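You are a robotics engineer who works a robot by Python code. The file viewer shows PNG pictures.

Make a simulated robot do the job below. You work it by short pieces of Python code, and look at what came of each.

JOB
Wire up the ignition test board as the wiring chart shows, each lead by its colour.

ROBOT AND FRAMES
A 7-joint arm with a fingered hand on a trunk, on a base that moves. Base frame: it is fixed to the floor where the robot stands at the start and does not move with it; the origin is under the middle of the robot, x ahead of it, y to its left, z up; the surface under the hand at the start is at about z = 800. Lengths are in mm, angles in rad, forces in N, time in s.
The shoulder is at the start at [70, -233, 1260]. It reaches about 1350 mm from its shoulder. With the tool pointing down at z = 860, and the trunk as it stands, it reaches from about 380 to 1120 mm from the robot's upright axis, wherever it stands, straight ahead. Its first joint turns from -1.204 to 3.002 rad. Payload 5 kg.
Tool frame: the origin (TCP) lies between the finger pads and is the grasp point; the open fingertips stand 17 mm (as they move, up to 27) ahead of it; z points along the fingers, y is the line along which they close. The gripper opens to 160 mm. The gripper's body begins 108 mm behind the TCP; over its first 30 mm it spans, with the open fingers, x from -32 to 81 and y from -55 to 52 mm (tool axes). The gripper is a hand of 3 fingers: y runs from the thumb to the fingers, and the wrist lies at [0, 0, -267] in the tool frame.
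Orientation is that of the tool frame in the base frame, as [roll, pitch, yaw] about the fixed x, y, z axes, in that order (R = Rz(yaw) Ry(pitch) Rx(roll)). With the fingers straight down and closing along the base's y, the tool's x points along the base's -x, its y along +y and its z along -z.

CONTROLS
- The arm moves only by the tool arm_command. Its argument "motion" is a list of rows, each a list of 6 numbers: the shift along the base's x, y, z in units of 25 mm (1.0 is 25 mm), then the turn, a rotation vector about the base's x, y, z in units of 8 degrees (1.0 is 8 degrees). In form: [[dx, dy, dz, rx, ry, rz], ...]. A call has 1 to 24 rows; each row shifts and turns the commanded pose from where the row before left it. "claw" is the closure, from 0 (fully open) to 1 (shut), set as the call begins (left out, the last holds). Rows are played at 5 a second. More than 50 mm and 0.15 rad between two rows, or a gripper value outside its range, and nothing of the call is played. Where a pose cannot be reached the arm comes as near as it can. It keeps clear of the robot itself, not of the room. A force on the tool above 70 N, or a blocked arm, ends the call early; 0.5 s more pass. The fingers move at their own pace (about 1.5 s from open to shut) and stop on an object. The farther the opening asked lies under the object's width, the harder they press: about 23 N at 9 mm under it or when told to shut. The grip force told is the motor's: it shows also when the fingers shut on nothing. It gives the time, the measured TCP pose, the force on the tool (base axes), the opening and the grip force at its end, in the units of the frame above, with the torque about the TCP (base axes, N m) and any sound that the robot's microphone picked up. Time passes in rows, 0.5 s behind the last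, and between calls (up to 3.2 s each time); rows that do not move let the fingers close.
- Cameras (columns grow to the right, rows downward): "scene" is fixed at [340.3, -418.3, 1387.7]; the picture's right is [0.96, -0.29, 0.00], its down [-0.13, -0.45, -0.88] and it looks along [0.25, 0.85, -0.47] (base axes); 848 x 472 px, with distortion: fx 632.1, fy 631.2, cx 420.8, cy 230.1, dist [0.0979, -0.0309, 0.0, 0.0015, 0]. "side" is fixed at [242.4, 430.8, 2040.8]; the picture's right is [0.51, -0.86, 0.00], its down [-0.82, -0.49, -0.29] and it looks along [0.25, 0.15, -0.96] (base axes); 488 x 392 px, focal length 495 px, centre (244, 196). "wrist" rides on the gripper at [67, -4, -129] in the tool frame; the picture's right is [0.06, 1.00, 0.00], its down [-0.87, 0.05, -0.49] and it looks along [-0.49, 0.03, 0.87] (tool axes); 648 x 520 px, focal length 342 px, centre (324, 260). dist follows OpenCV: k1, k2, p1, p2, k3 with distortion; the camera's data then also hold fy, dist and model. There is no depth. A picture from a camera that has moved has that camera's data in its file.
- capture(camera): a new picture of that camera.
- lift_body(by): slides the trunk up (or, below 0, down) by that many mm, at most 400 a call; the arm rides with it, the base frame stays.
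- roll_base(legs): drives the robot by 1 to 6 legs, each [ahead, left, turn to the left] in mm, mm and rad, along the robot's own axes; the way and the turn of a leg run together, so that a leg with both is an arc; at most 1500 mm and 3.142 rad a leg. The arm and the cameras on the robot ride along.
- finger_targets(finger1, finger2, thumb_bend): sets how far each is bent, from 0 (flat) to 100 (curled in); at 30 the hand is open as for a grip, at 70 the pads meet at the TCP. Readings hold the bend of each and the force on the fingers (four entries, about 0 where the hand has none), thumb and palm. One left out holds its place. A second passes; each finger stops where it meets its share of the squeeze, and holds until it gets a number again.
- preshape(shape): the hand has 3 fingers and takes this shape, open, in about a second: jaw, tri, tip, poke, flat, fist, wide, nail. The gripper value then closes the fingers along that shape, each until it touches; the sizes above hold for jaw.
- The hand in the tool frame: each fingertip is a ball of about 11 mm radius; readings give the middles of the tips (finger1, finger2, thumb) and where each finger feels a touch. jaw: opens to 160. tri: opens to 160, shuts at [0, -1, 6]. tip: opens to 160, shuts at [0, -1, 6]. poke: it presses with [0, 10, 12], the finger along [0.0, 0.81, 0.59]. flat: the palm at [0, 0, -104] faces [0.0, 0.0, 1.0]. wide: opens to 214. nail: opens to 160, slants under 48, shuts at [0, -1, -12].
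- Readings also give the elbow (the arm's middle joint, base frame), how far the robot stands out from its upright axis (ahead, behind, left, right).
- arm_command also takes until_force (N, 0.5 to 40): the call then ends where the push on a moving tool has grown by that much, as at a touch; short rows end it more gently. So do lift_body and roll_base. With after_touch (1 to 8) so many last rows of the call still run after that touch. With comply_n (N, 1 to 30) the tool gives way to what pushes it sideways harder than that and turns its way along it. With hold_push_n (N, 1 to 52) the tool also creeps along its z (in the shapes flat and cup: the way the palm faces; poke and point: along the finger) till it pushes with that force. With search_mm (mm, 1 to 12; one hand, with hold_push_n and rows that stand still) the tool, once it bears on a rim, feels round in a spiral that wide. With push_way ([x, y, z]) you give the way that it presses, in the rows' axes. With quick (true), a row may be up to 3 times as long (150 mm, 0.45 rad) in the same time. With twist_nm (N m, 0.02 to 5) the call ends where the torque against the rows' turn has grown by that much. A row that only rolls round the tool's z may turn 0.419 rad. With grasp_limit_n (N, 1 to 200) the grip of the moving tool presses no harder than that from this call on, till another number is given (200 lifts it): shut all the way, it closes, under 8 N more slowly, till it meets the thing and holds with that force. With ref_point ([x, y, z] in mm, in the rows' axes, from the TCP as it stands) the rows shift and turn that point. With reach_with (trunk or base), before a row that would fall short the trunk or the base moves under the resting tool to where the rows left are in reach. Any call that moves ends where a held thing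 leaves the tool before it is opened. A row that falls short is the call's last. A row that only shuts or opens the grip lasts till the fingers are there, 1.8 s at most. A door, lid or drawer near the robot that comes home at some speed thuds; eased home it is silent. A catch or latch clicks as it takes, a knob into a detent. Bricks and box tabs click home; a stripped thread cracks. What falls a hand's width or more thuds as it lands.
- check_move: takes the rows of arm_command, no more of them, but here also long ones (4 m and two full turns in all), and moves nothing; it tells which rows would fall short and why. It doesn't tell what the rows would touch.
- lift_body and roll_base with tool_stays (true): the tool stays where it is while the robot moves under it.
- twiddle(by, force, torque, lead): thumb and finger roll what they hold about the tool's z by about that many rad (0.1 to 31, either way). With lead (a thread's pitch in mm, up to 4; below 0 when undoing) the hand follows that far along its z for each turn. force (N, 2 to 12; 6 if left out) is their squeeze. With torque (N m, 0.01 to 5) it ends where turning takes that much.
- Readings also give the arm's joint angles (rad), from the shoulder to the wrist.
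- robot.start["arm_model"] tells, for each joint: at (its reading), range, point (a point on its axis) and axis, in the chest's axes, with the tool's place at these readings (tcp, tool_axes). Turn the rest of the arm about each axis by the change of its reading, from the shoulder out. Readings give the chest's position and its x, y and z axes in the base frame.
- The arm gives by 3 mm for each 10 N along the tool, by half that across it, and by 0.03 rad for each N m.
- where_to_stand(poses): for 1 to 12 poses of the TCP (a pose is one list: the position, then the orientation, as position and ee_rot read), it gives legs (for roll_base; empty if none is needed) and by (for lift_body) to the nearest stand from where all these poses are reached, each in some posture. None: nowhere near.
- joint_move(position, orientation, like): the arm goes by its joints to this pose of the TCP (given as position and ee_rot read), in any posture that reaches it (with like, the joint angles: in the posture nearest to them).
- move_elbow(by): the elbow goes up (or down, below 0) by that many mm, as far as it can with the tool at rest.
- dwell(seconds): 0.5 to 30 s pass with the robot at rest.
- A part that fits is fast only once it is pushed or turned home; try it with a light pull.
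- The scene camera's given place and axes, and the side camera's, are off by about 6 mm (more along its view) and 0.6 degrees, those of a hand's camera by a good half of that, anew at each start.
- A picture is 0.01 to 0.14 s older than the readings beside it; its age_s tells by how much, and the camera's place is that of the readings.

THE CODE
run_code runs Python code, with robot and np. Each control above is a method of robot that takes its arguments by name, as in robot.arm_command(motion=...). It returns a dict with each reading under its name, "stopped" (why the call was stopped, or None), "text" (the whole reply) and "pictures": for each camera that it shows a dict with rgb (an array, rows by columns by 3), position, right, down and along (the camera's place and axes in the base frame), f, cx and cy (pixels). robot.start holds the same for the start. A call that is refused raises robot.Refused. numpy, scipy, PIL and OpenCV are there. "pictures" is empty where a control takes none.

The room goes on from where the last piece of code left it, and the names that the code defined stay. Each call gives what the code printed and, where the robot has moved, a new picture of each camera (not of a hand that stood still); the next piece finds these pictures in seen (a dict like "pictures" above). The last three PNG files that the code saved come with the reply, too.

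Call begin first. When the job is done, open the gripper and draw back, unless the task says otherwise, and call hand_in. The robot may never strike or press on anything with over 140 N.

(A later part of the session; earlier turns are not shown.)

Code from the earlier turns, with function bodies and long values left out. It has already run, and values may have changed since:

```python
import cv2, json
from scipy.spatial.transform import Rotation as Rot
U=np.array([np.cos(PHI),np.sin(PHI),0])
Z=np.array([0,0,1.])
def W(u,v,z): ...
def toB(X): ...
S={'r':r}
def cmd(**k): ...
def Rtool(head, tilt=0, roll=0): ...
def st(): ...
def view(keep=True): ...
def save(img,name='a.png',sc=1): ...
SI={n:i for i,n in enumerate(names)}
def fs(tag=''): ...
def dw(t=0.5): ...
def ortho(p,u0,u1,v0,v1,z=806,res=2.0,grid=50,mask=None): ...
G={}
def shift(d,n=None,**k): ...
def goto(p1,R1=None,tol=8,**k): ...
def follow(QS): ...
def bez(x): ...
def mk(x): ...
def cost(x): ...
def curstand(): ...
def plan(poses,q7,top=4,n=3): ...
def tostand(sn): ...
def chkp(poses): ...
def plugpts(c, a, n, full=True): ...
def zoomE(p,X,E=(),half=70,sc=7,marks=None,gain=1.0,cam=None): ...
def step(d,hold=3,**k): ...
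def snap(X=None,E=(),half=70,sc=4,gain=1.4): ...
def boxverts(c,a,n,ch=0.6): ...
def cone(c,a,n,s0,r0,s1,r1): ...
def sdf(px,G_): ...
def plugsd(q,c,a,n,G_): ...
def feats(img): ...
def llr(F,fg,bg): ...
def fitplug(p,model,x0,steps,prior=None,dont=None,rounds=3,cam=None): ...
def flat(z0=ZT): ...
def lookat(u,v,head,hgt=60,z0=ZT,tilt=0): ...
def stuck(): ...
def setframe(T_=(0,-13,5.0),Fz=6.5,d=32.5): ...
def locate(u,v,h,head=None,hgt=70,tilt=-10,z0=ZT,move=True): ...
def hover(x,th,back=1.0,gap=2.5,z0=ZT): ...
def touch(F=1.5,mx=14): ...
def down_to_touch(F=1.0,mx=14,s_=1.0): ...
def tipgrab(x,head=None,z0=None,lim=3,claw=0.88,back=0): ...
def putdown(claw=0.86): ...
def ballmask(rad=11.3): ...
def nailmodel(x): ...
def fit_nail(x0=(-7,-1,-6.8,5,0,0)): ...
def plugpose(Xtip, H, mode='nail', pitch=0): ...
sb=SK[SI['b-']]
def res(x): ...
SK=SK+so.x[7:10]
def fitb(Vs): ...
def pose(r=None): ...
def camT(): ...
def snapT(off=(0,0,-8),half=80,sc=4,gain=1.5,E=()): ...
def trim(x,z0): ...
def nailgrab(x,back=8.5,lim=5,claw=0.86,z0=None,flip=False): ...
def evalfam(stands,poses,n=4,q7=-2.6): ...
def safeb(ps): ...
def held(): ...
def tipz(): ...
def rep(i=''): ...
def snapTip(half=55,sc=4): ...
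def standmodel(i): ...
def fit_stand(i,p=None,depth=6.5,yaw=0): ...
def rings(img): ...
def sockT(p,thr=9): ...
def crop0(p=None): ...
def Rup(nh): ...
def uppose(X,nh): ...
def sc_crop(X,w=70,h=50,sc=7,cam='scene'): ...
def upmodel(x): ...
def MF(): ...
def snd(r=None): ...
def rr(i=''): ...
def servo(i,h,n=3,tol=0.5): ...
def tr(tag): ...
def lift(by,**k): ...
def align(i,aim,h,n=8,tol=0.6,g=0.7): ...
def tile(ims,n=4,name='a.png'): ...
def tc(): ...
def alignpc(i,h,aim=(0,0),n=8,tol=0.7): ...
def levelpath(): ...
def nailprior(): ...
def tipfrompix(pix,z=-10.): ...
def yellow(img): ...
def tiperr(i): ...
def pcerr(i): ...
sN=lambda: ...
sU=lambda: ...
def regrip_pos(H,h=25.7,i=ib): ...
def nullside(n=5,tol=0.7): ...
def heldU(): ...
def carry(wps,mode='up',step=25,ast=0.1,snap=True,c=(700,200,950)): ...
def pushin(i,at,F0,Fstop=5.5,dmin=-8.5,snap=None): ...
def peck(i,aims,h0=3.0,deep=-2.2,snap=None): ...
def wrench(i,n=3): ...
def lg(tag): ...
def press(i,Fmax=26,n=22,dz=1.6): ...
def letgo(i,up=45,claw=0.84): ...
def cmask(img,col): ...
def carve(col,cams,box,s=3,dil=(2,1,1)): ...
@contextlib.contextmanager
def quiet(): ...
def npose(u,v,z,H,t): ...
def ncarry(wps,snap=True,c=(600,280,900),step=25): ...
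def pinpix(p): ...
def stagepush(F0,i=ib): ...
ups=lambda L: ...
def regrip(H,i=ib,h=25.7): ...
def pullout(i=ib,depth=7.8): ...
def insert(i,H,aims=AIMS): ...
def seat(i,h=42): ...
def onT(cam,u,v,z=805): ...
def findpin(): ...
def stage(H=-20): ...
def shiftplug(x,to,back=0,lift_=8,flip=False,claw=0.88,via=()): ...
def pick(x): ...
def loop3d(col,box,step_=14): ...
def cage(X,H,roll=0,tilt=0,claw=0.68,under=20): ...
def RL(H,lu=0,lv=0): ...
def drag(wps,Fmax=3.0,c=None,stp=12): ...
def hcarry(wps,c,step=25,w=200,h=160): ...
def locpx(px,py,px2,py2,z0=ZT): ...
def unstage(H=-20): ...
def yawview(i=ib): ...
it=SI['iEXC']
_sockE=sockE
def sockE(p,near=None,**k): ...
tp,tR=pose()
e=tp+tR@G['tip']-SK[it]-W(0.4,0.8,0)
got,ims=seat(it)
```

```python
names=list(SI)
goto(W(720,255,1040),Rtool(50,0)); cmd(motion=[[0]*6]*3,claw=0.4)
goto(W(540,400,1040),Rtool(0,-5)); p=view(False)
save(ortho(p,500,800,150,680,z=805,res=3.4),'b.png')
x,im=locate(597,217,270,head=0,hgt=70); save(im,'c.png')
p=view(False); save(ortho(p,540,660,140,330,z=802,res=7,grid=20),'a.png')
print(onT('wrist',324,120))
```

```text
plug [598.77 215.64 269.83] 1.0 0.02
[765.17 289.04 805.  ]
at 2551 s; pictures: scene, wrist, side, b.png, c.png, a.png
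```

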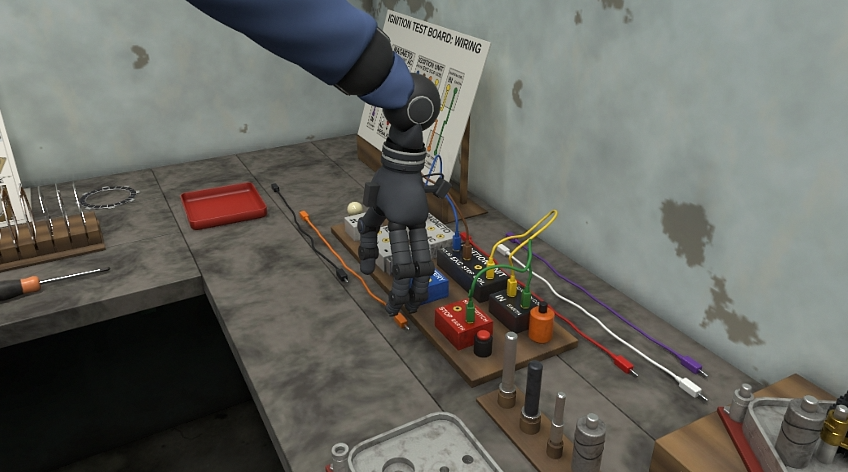

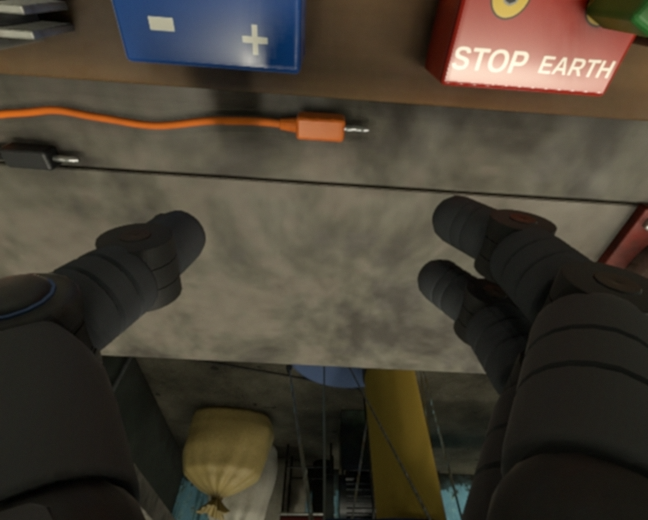

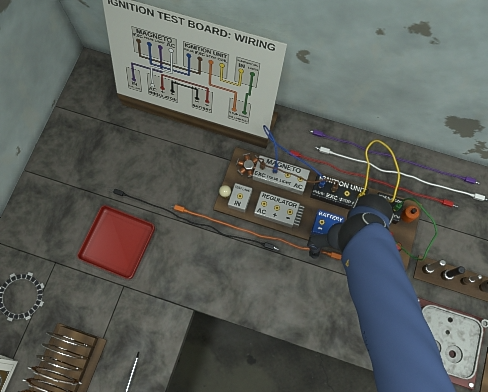

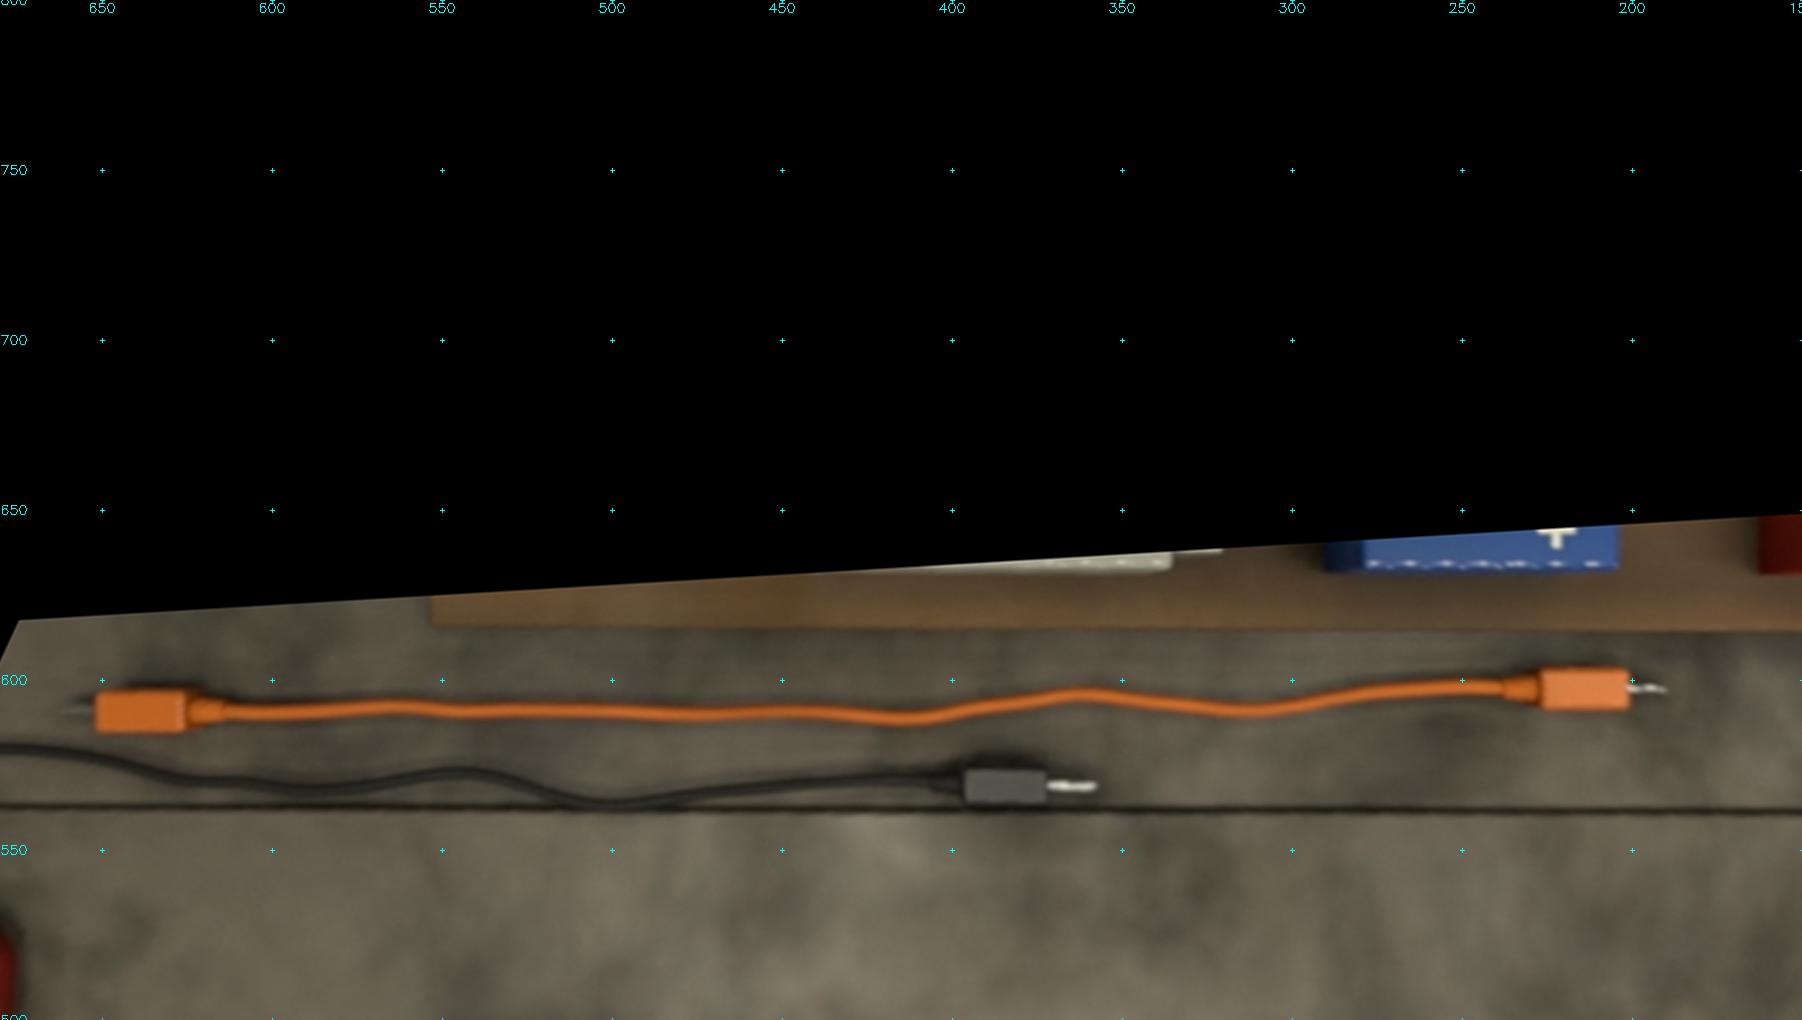

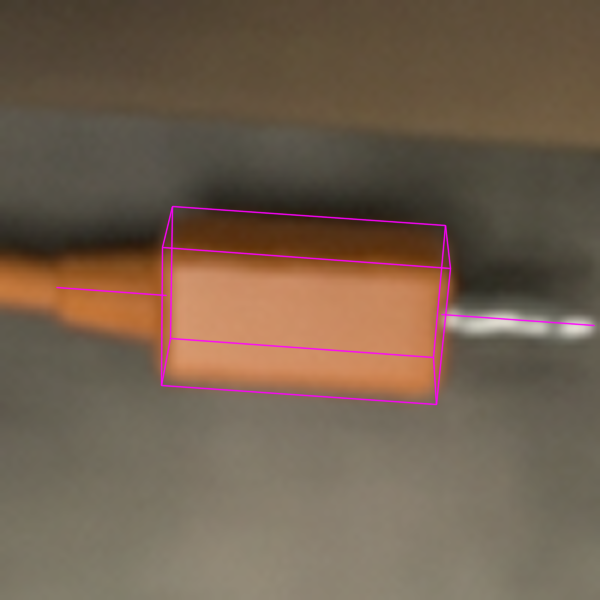

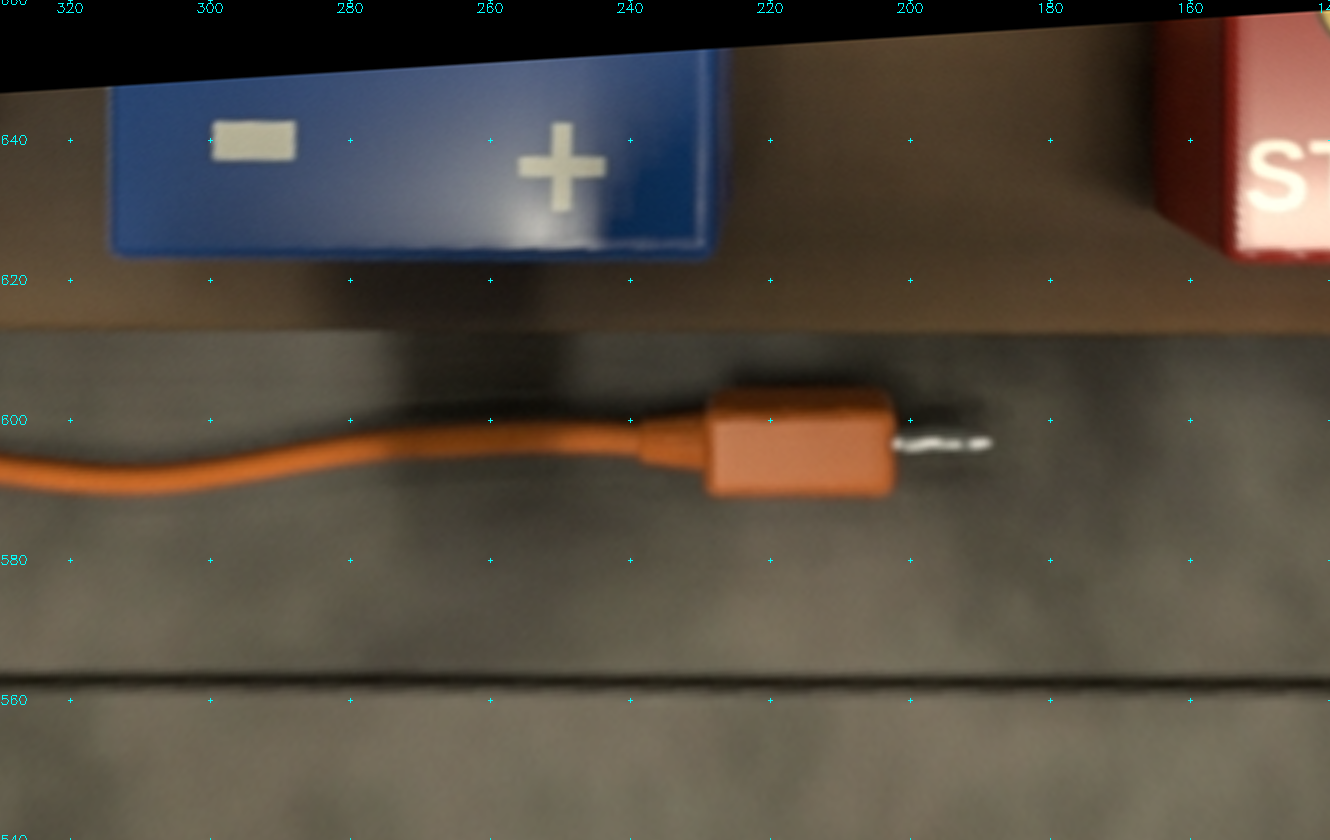

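```python
shift([0,0,100]); goto(W(560,450,1020),Rtool(-45,0)); goto(W(590,640,950),Rtool(-90,0))
x,im=locate(591,639,90,hgt=60); ims=[im]
cmd(motion=[[0]*6]*4,claw=0.75); fs()
yf=S['r']['fingertips'][0][1]; R=Rtool(-90,0); c=W(x[0]-21+yf,x[1],0)
goto(c+Z*860,R); goto(c+Z*835,R,step=12,fix=1); goto(c+Z*824.5,R,step=6,fix=1); dw(0.5); print(toB(pose()[0]),MF(),S['r']['finger forces']); ims.append(snapT((0,0,10),100,3))
for k in range(4):
    shift(U*13.5,n=3); print(toB(pose()[0]),MF()); ims.append(snapT((0,0,10),100,3))
shift(-U*6,n=1); shift([0,0,50]); tile(ims,3)
```

```text
plug [592.11 635.22  90.01] 1.0 0.01
 [60.0, 60.0, 60.0] [[16.0, 30.3, 6.5], [-15.4, 30.9, 5.8], [-0.5, -32.7, 5.5]] [0.0, 0.1, 0.0, 0.1, 0.0, 0.0] 40.1 0.0
[601.79 635.71 824.3 ] [0.21 0.15 0.09] [0.0, 0.1, 0.0, 0.1, 0.0, 0.0]
[614.71 634.43 822.7 ] [-0.83  0.9  -0.1 ]
[627.91 634.42 823.6 ] [ 0.04  0.2  -0.4 ]
[642.03 634.41 824.7 ] [-0.28 -0.35  0.2 ]
[655.98 635.46 822.4 ] [ 0.08 -0.12  0.  ]
at 2571 s; pictures: scene, wrist, side, a.png
```

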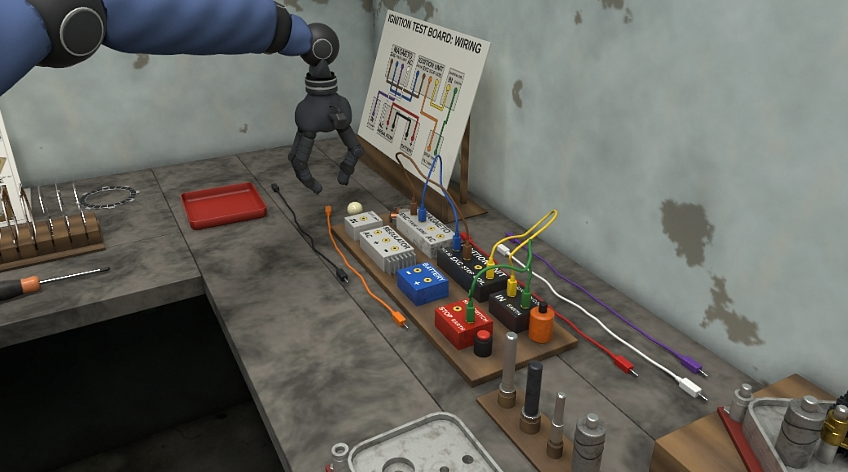

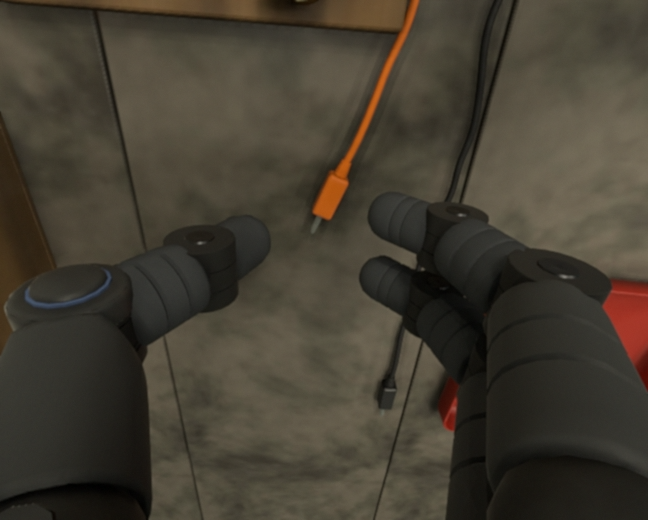

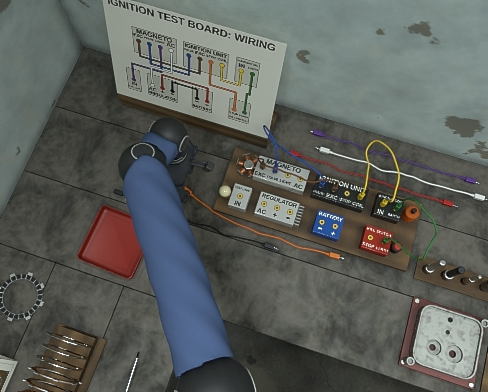

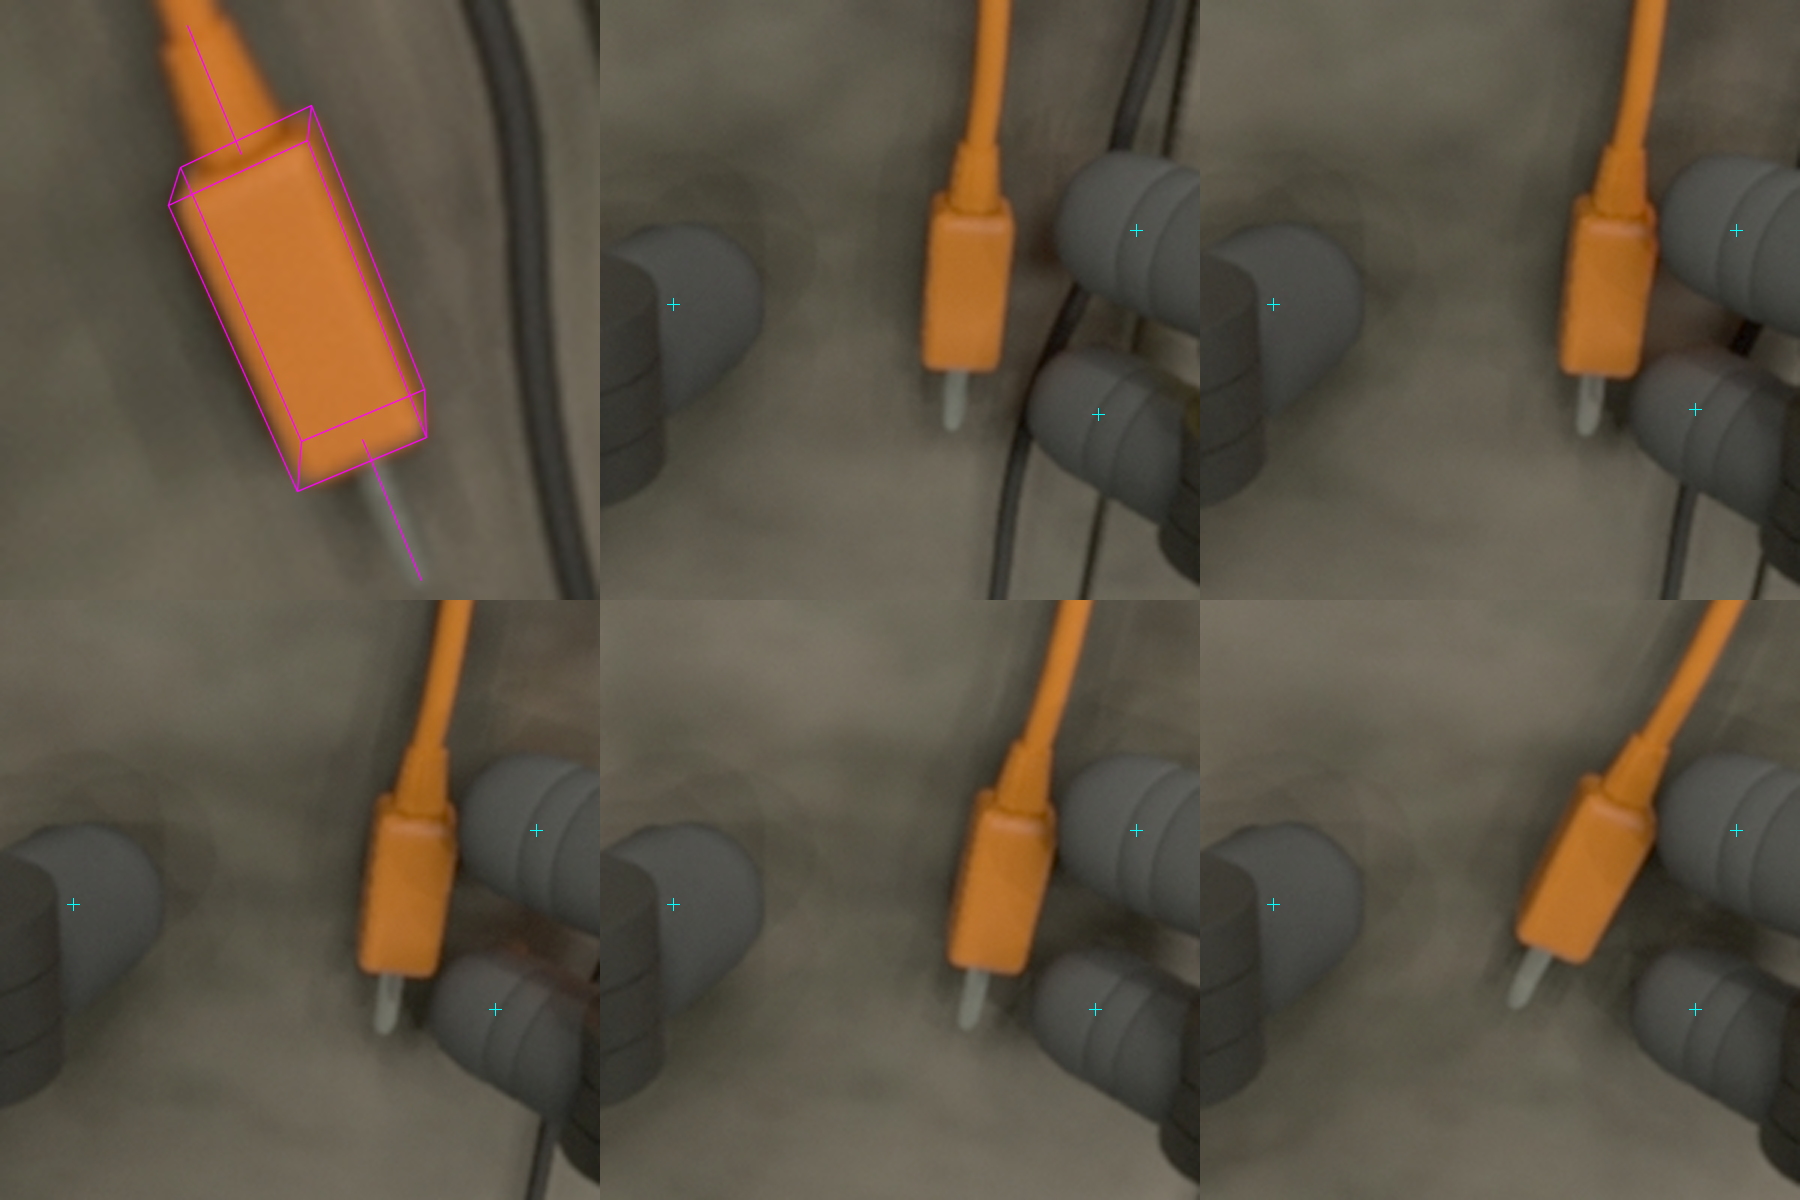

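```python
a=onT('wrist',331,197,810); print(a); shift([0,0,25])
x,im=locate(a[0],a[1],68,hgt=65); assert abs(x[2]-68)<12
ims=pick(x); tile([im]+ims,3); st()
```

```text
[642.93 632.54 810.  ]
pose error (np.float64(5.168280442696248), np.float64(0.09489950741151726))
plug [644.23 632.76  68.18] 1.0 0.0
in hand [-7.76 -0.74 -7.29] [-34.14  -3.07  -8.16]
 [74.0, 73.0, 59.0] [[15.5, 13.1, -11.7], [-14.9, 13.6, -12.5], [-0.3, -15.4, -14.0]] [0.9, 1.9, 0.0, 0.0, 3.3, 0.1] 8.0 5.2
tcpB [639.22 626.22 822.1 ] zB [-0.0, 0.0, -1.0] xB [-0.37, -0.93, -0.0] F [0.9, -0.4, 0.1] w 8.0 g 5.2 q [-0.972, 2.173, -0.03, 0.712, -0.951, 1.0, 0.126] elb [ 250.1   364.08 1243.9 ] None
at 2594 s; pictures: scene, wrist, side, a.png
```

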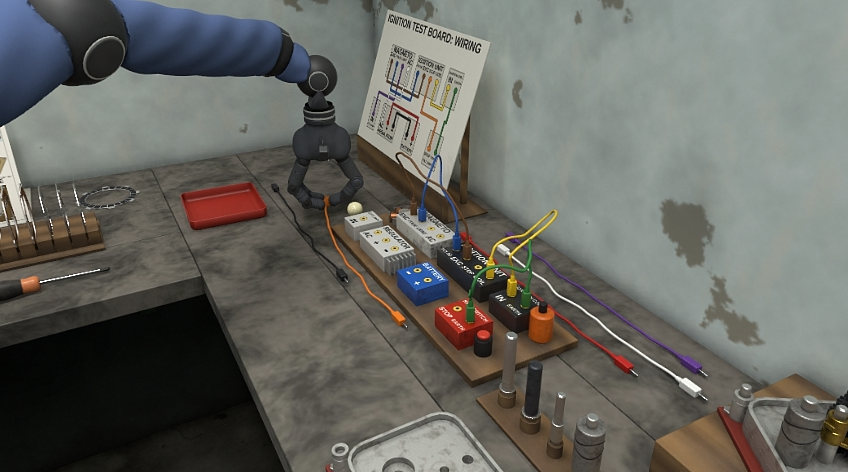

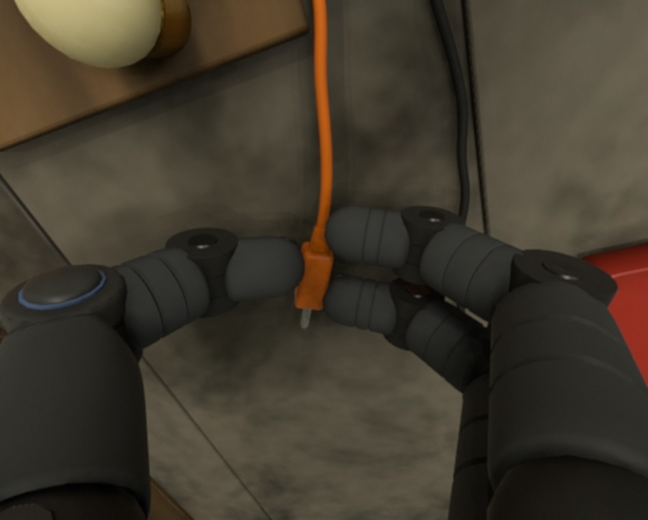

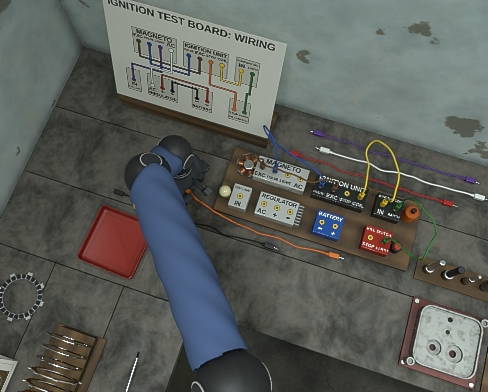

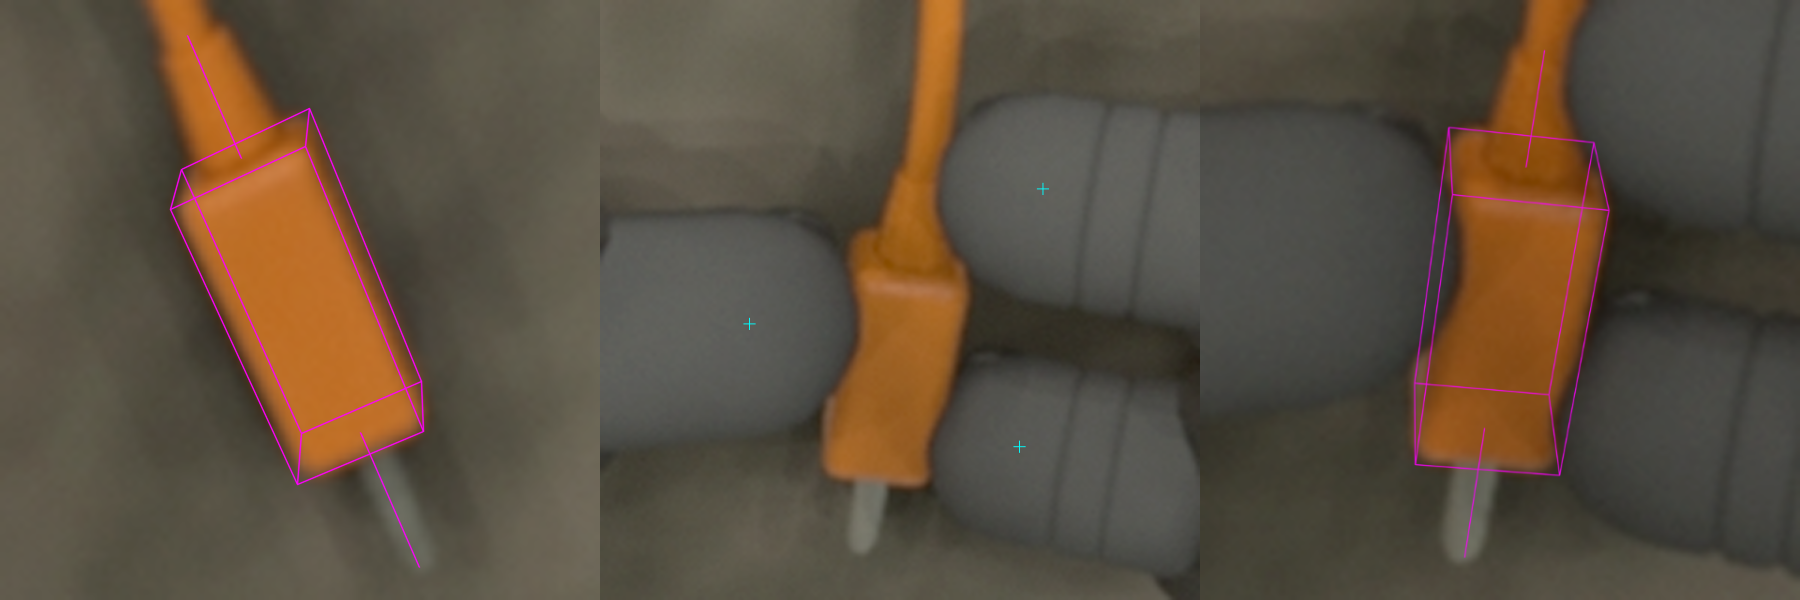

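```python
ims=hcarry([(615,600,950,-102,8,0),(600,520,1100,-95,28,0),(600,440,1245,-90,45,0),(440,470,1245,-30,45,0),(420,400,1215,35,40,0),(425,385,1170,50,35,0),(450,320,1080,50,18,0),(470,250,1000,30,5,0)],(550,420,920),step=18,w=170,h=140)
tile(ims,4)
```

```text
[615. 598. 948.] [ 0.1 -0.3 -0.8] []
[ 602.  521. 1101.] [ 0.4  0.3 -0.3] []
[ 597.  440. 1245.] [ 0.4 -0.4  0.2] []
[ 440.  472. 1244.] [ 0.7 -0.2 -1. ] []
[ 422.  400. 1214.] [-0.6  0.2 -0.4] []
[ 426.  384. 1168.] [-0.8  0.4 -0.9] []
[ 449.  321. 1081.] [-0.2  0.6  0.5] []
[ 468.  249. 1001.] [ 0.5 -0.2 -0.4] []
at 2619 s; pictures: scene, wrist, side, a.png
```

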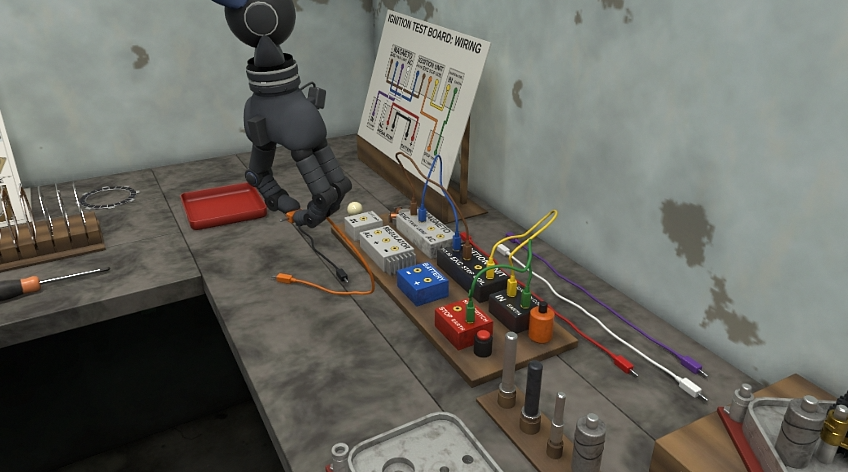

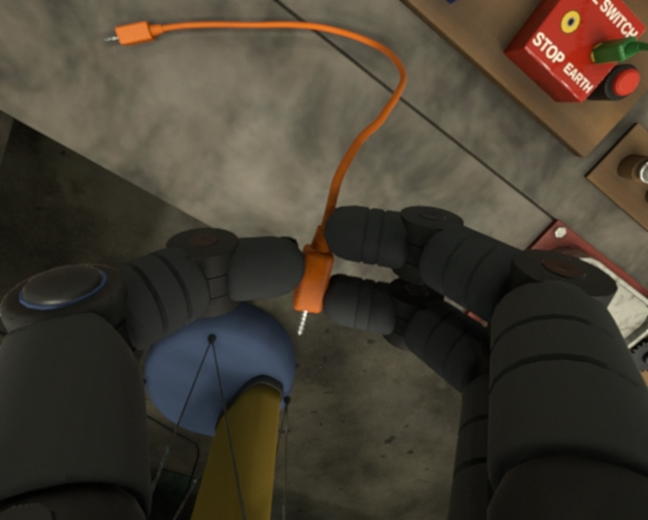

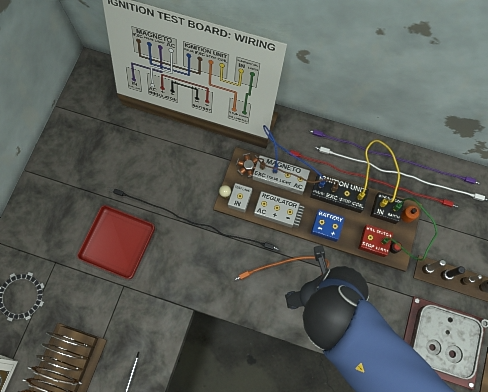

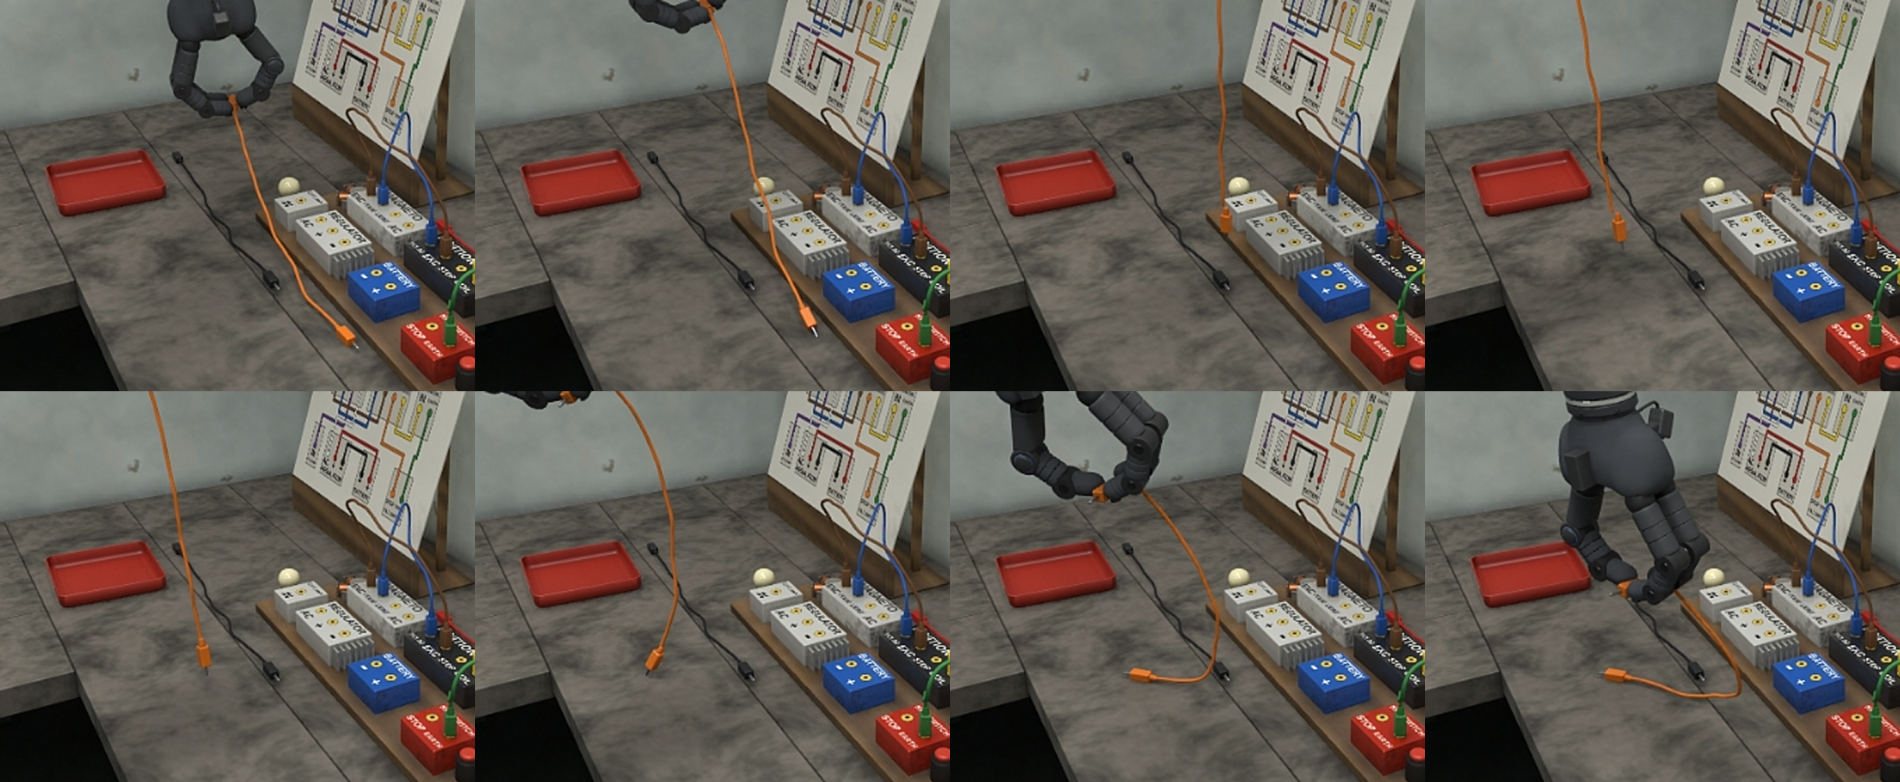

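```python
ims=ncarry([(460,180,1000,20,20),(480,170,1000,5,55),(510,185,960,0,90),(570,230,895,0,90),(631,260,859,0,90)])
ims.append(findpin()); tile(ims,3)
```

```text
pin [297.75 332.3 ] 24.75 pitch 12.1 [-35.94  -5.95 -12.12]
at 2630 s; pictures: scene, wrist, side, a.png
```

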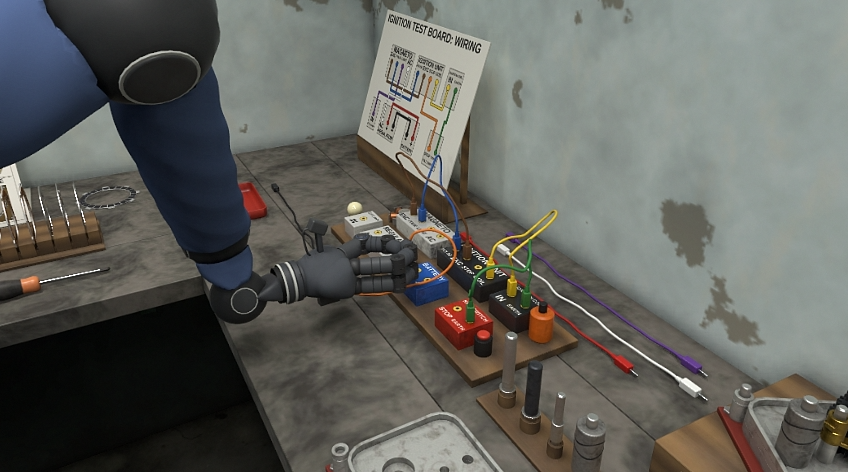

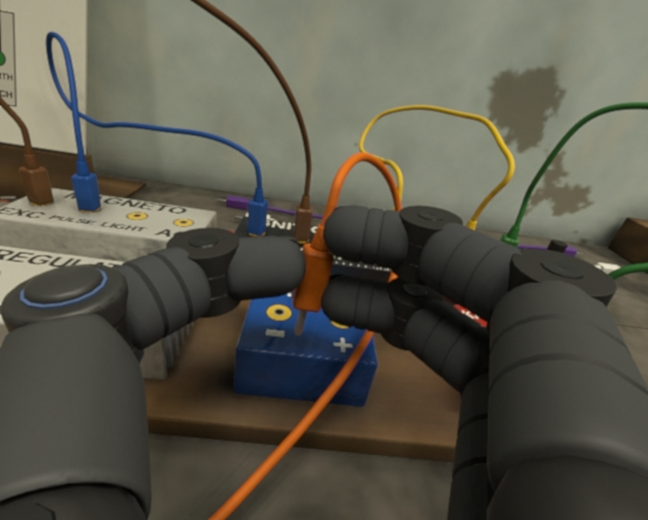

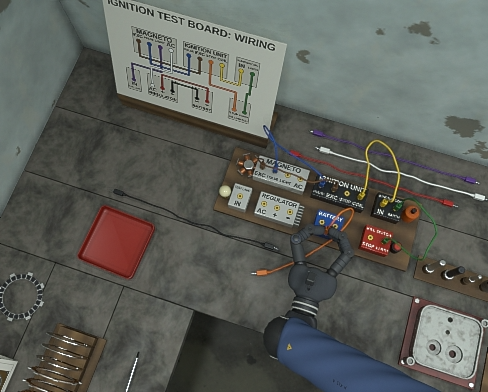

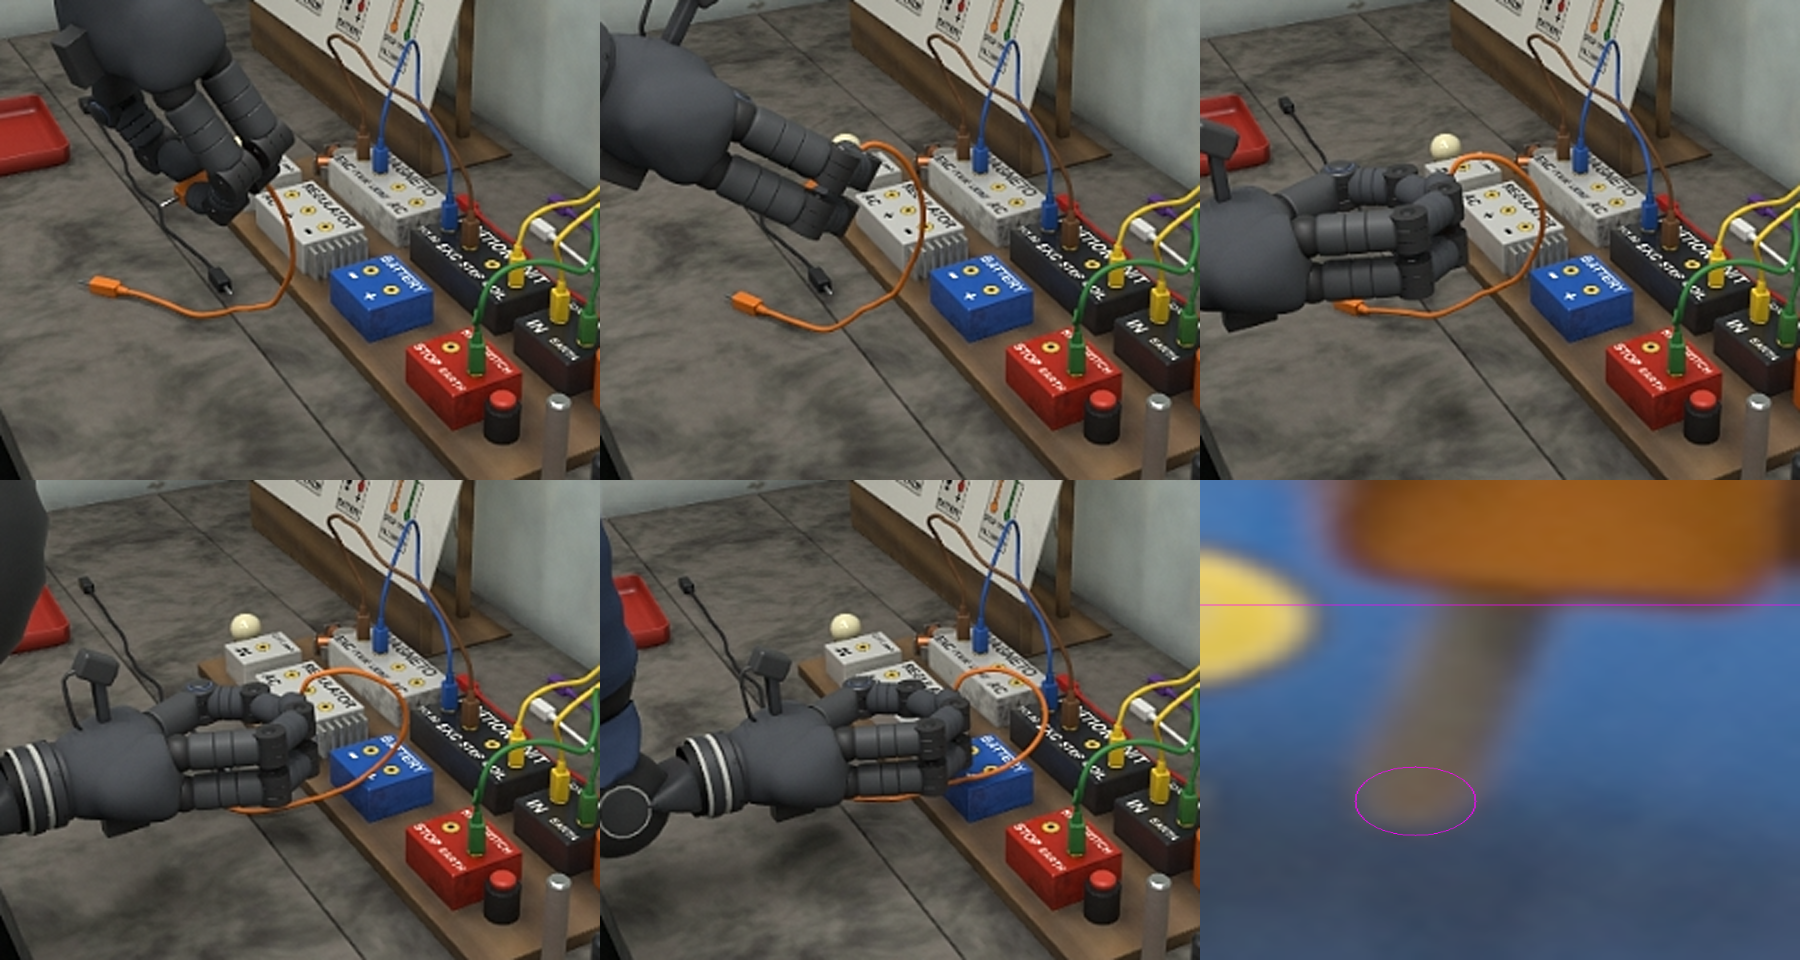

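```python
def lpose(u,v,z,yaw=0,roll=0):
    R=Rot.from_rotvec(Z*np.radians(yaw)).as_matrix()@Rot.from_rotvec(-U*np.radians(roll)).as_matrix()@plugpose(sb,0)[1]
    return W(u,v,z)-R@G['tip'],R
def lcarry(wps,c=(600,280,900),step=20):
    P=[lpose(*w) for w in wps]; assert chkp(P); ims=[]
    for p_,R_ in P:
        with quiet(): goto(p_,R_,step=step,ast=0.1)
        assert held(),'lost'; ims.append(cv2.resize(view(False)['rgb'],(600,480))); ims.append(sc_crop(W(*c),150,120,2))
    return ims
ims=lcarry([(590,240,950,5,15),(600,170,1000,20,45),(650,150,1020,20,45)]); tile(ims,2)
```

```text
3 would fall short: row 2 (row 2: joint 1, 2 at its end (1 is at the shoulder); short by 12.0 mm and 0.105 rad; another posture of the arm reaches the last pose; with reach_with the robot looks for a place from which the rows are in reach)
fingertips at the last pose, as now bent (base frame): [[588.0, 305.0, 1066.0], [601.0, 285.0, 1048.0], [583.0, 309.0, 1035.0]]
Traceback (most recent call last):
  File "code200", line 10, in <module>
    ims=lcarry([(590,240,950,5,15),(600,170,1000,20,45),(650,150,1020,20,45)]); tile(ims,2)
  File "code200", line 5, in lcarry
    P=[lpose(*w) for w in wps]; assert chkp(P); ims=[]
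                                       ~~~~^^^
AssertionError
at 2630 s; pictures: scene, wrist, side
```

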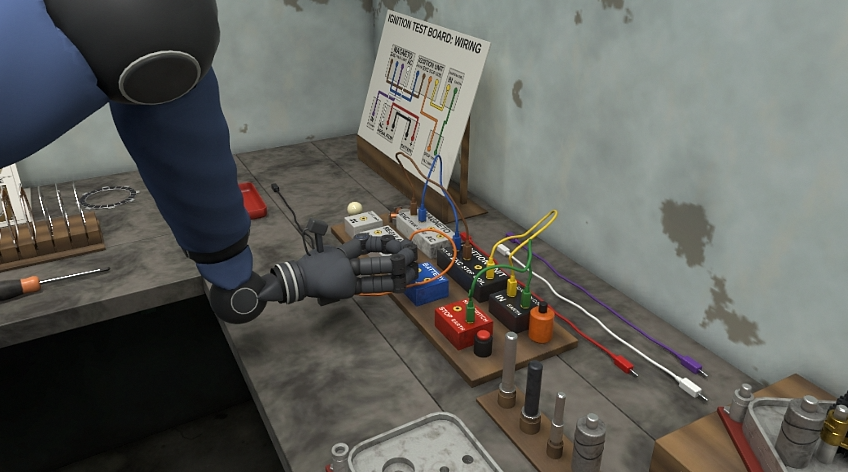

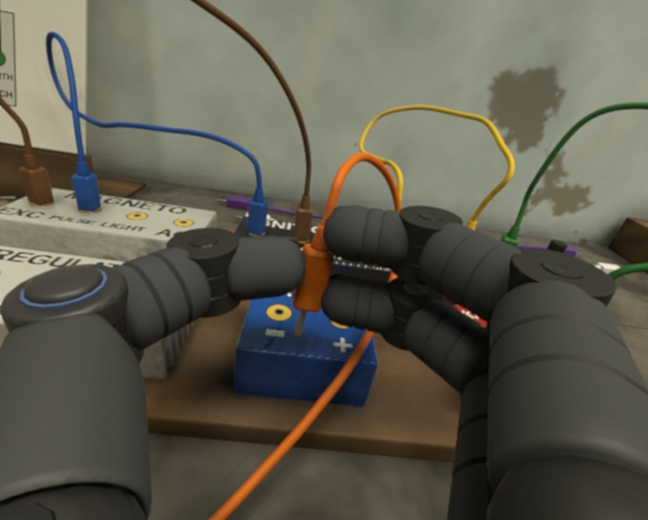

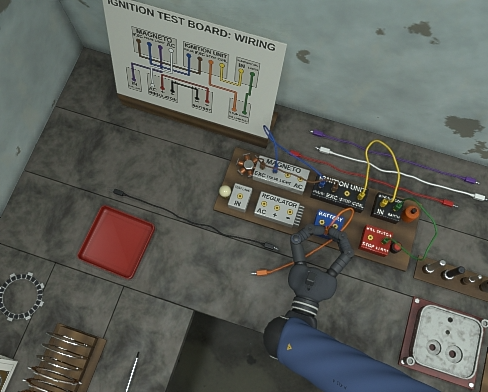

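```python
st()
wp=[(595,240,950,0,15),(610,185,1000,0,45),(655,160,1020,0,45)]
print(chkp([lpose(*w) for w in wp]))
ims=lcarry(wp); tile(ims,2); st()
```

```text
tcpB [641.3  263.96 896.7 ] zB [1.0, -0.0, -0.0] xB [0.0, 0.09, 1.0] F [0.0, -0.3, 0.1] w 6.7 g 5.5 q [0.326, 2.03, -1.168, 1.953, -1.018, -1.419, -1.333] elb [ 281.88   21.65 1309.6 ] None
True
tcpB [ 668.03  184.24 1048.5 ] zB [1.0, 0.0, -0.0] xB [0.0, 0.77, 0.64] F [-0.9, -0.1, 0.2] w 6.7 g 5.5 q [-0.258, 2.478, -1.264, 2.026, -0.408, -1.117, -2.012] elb [ 147.9   205.61 1504.6 ] None
at 2636 s; pictures: scene, wrist, side, a.png
```

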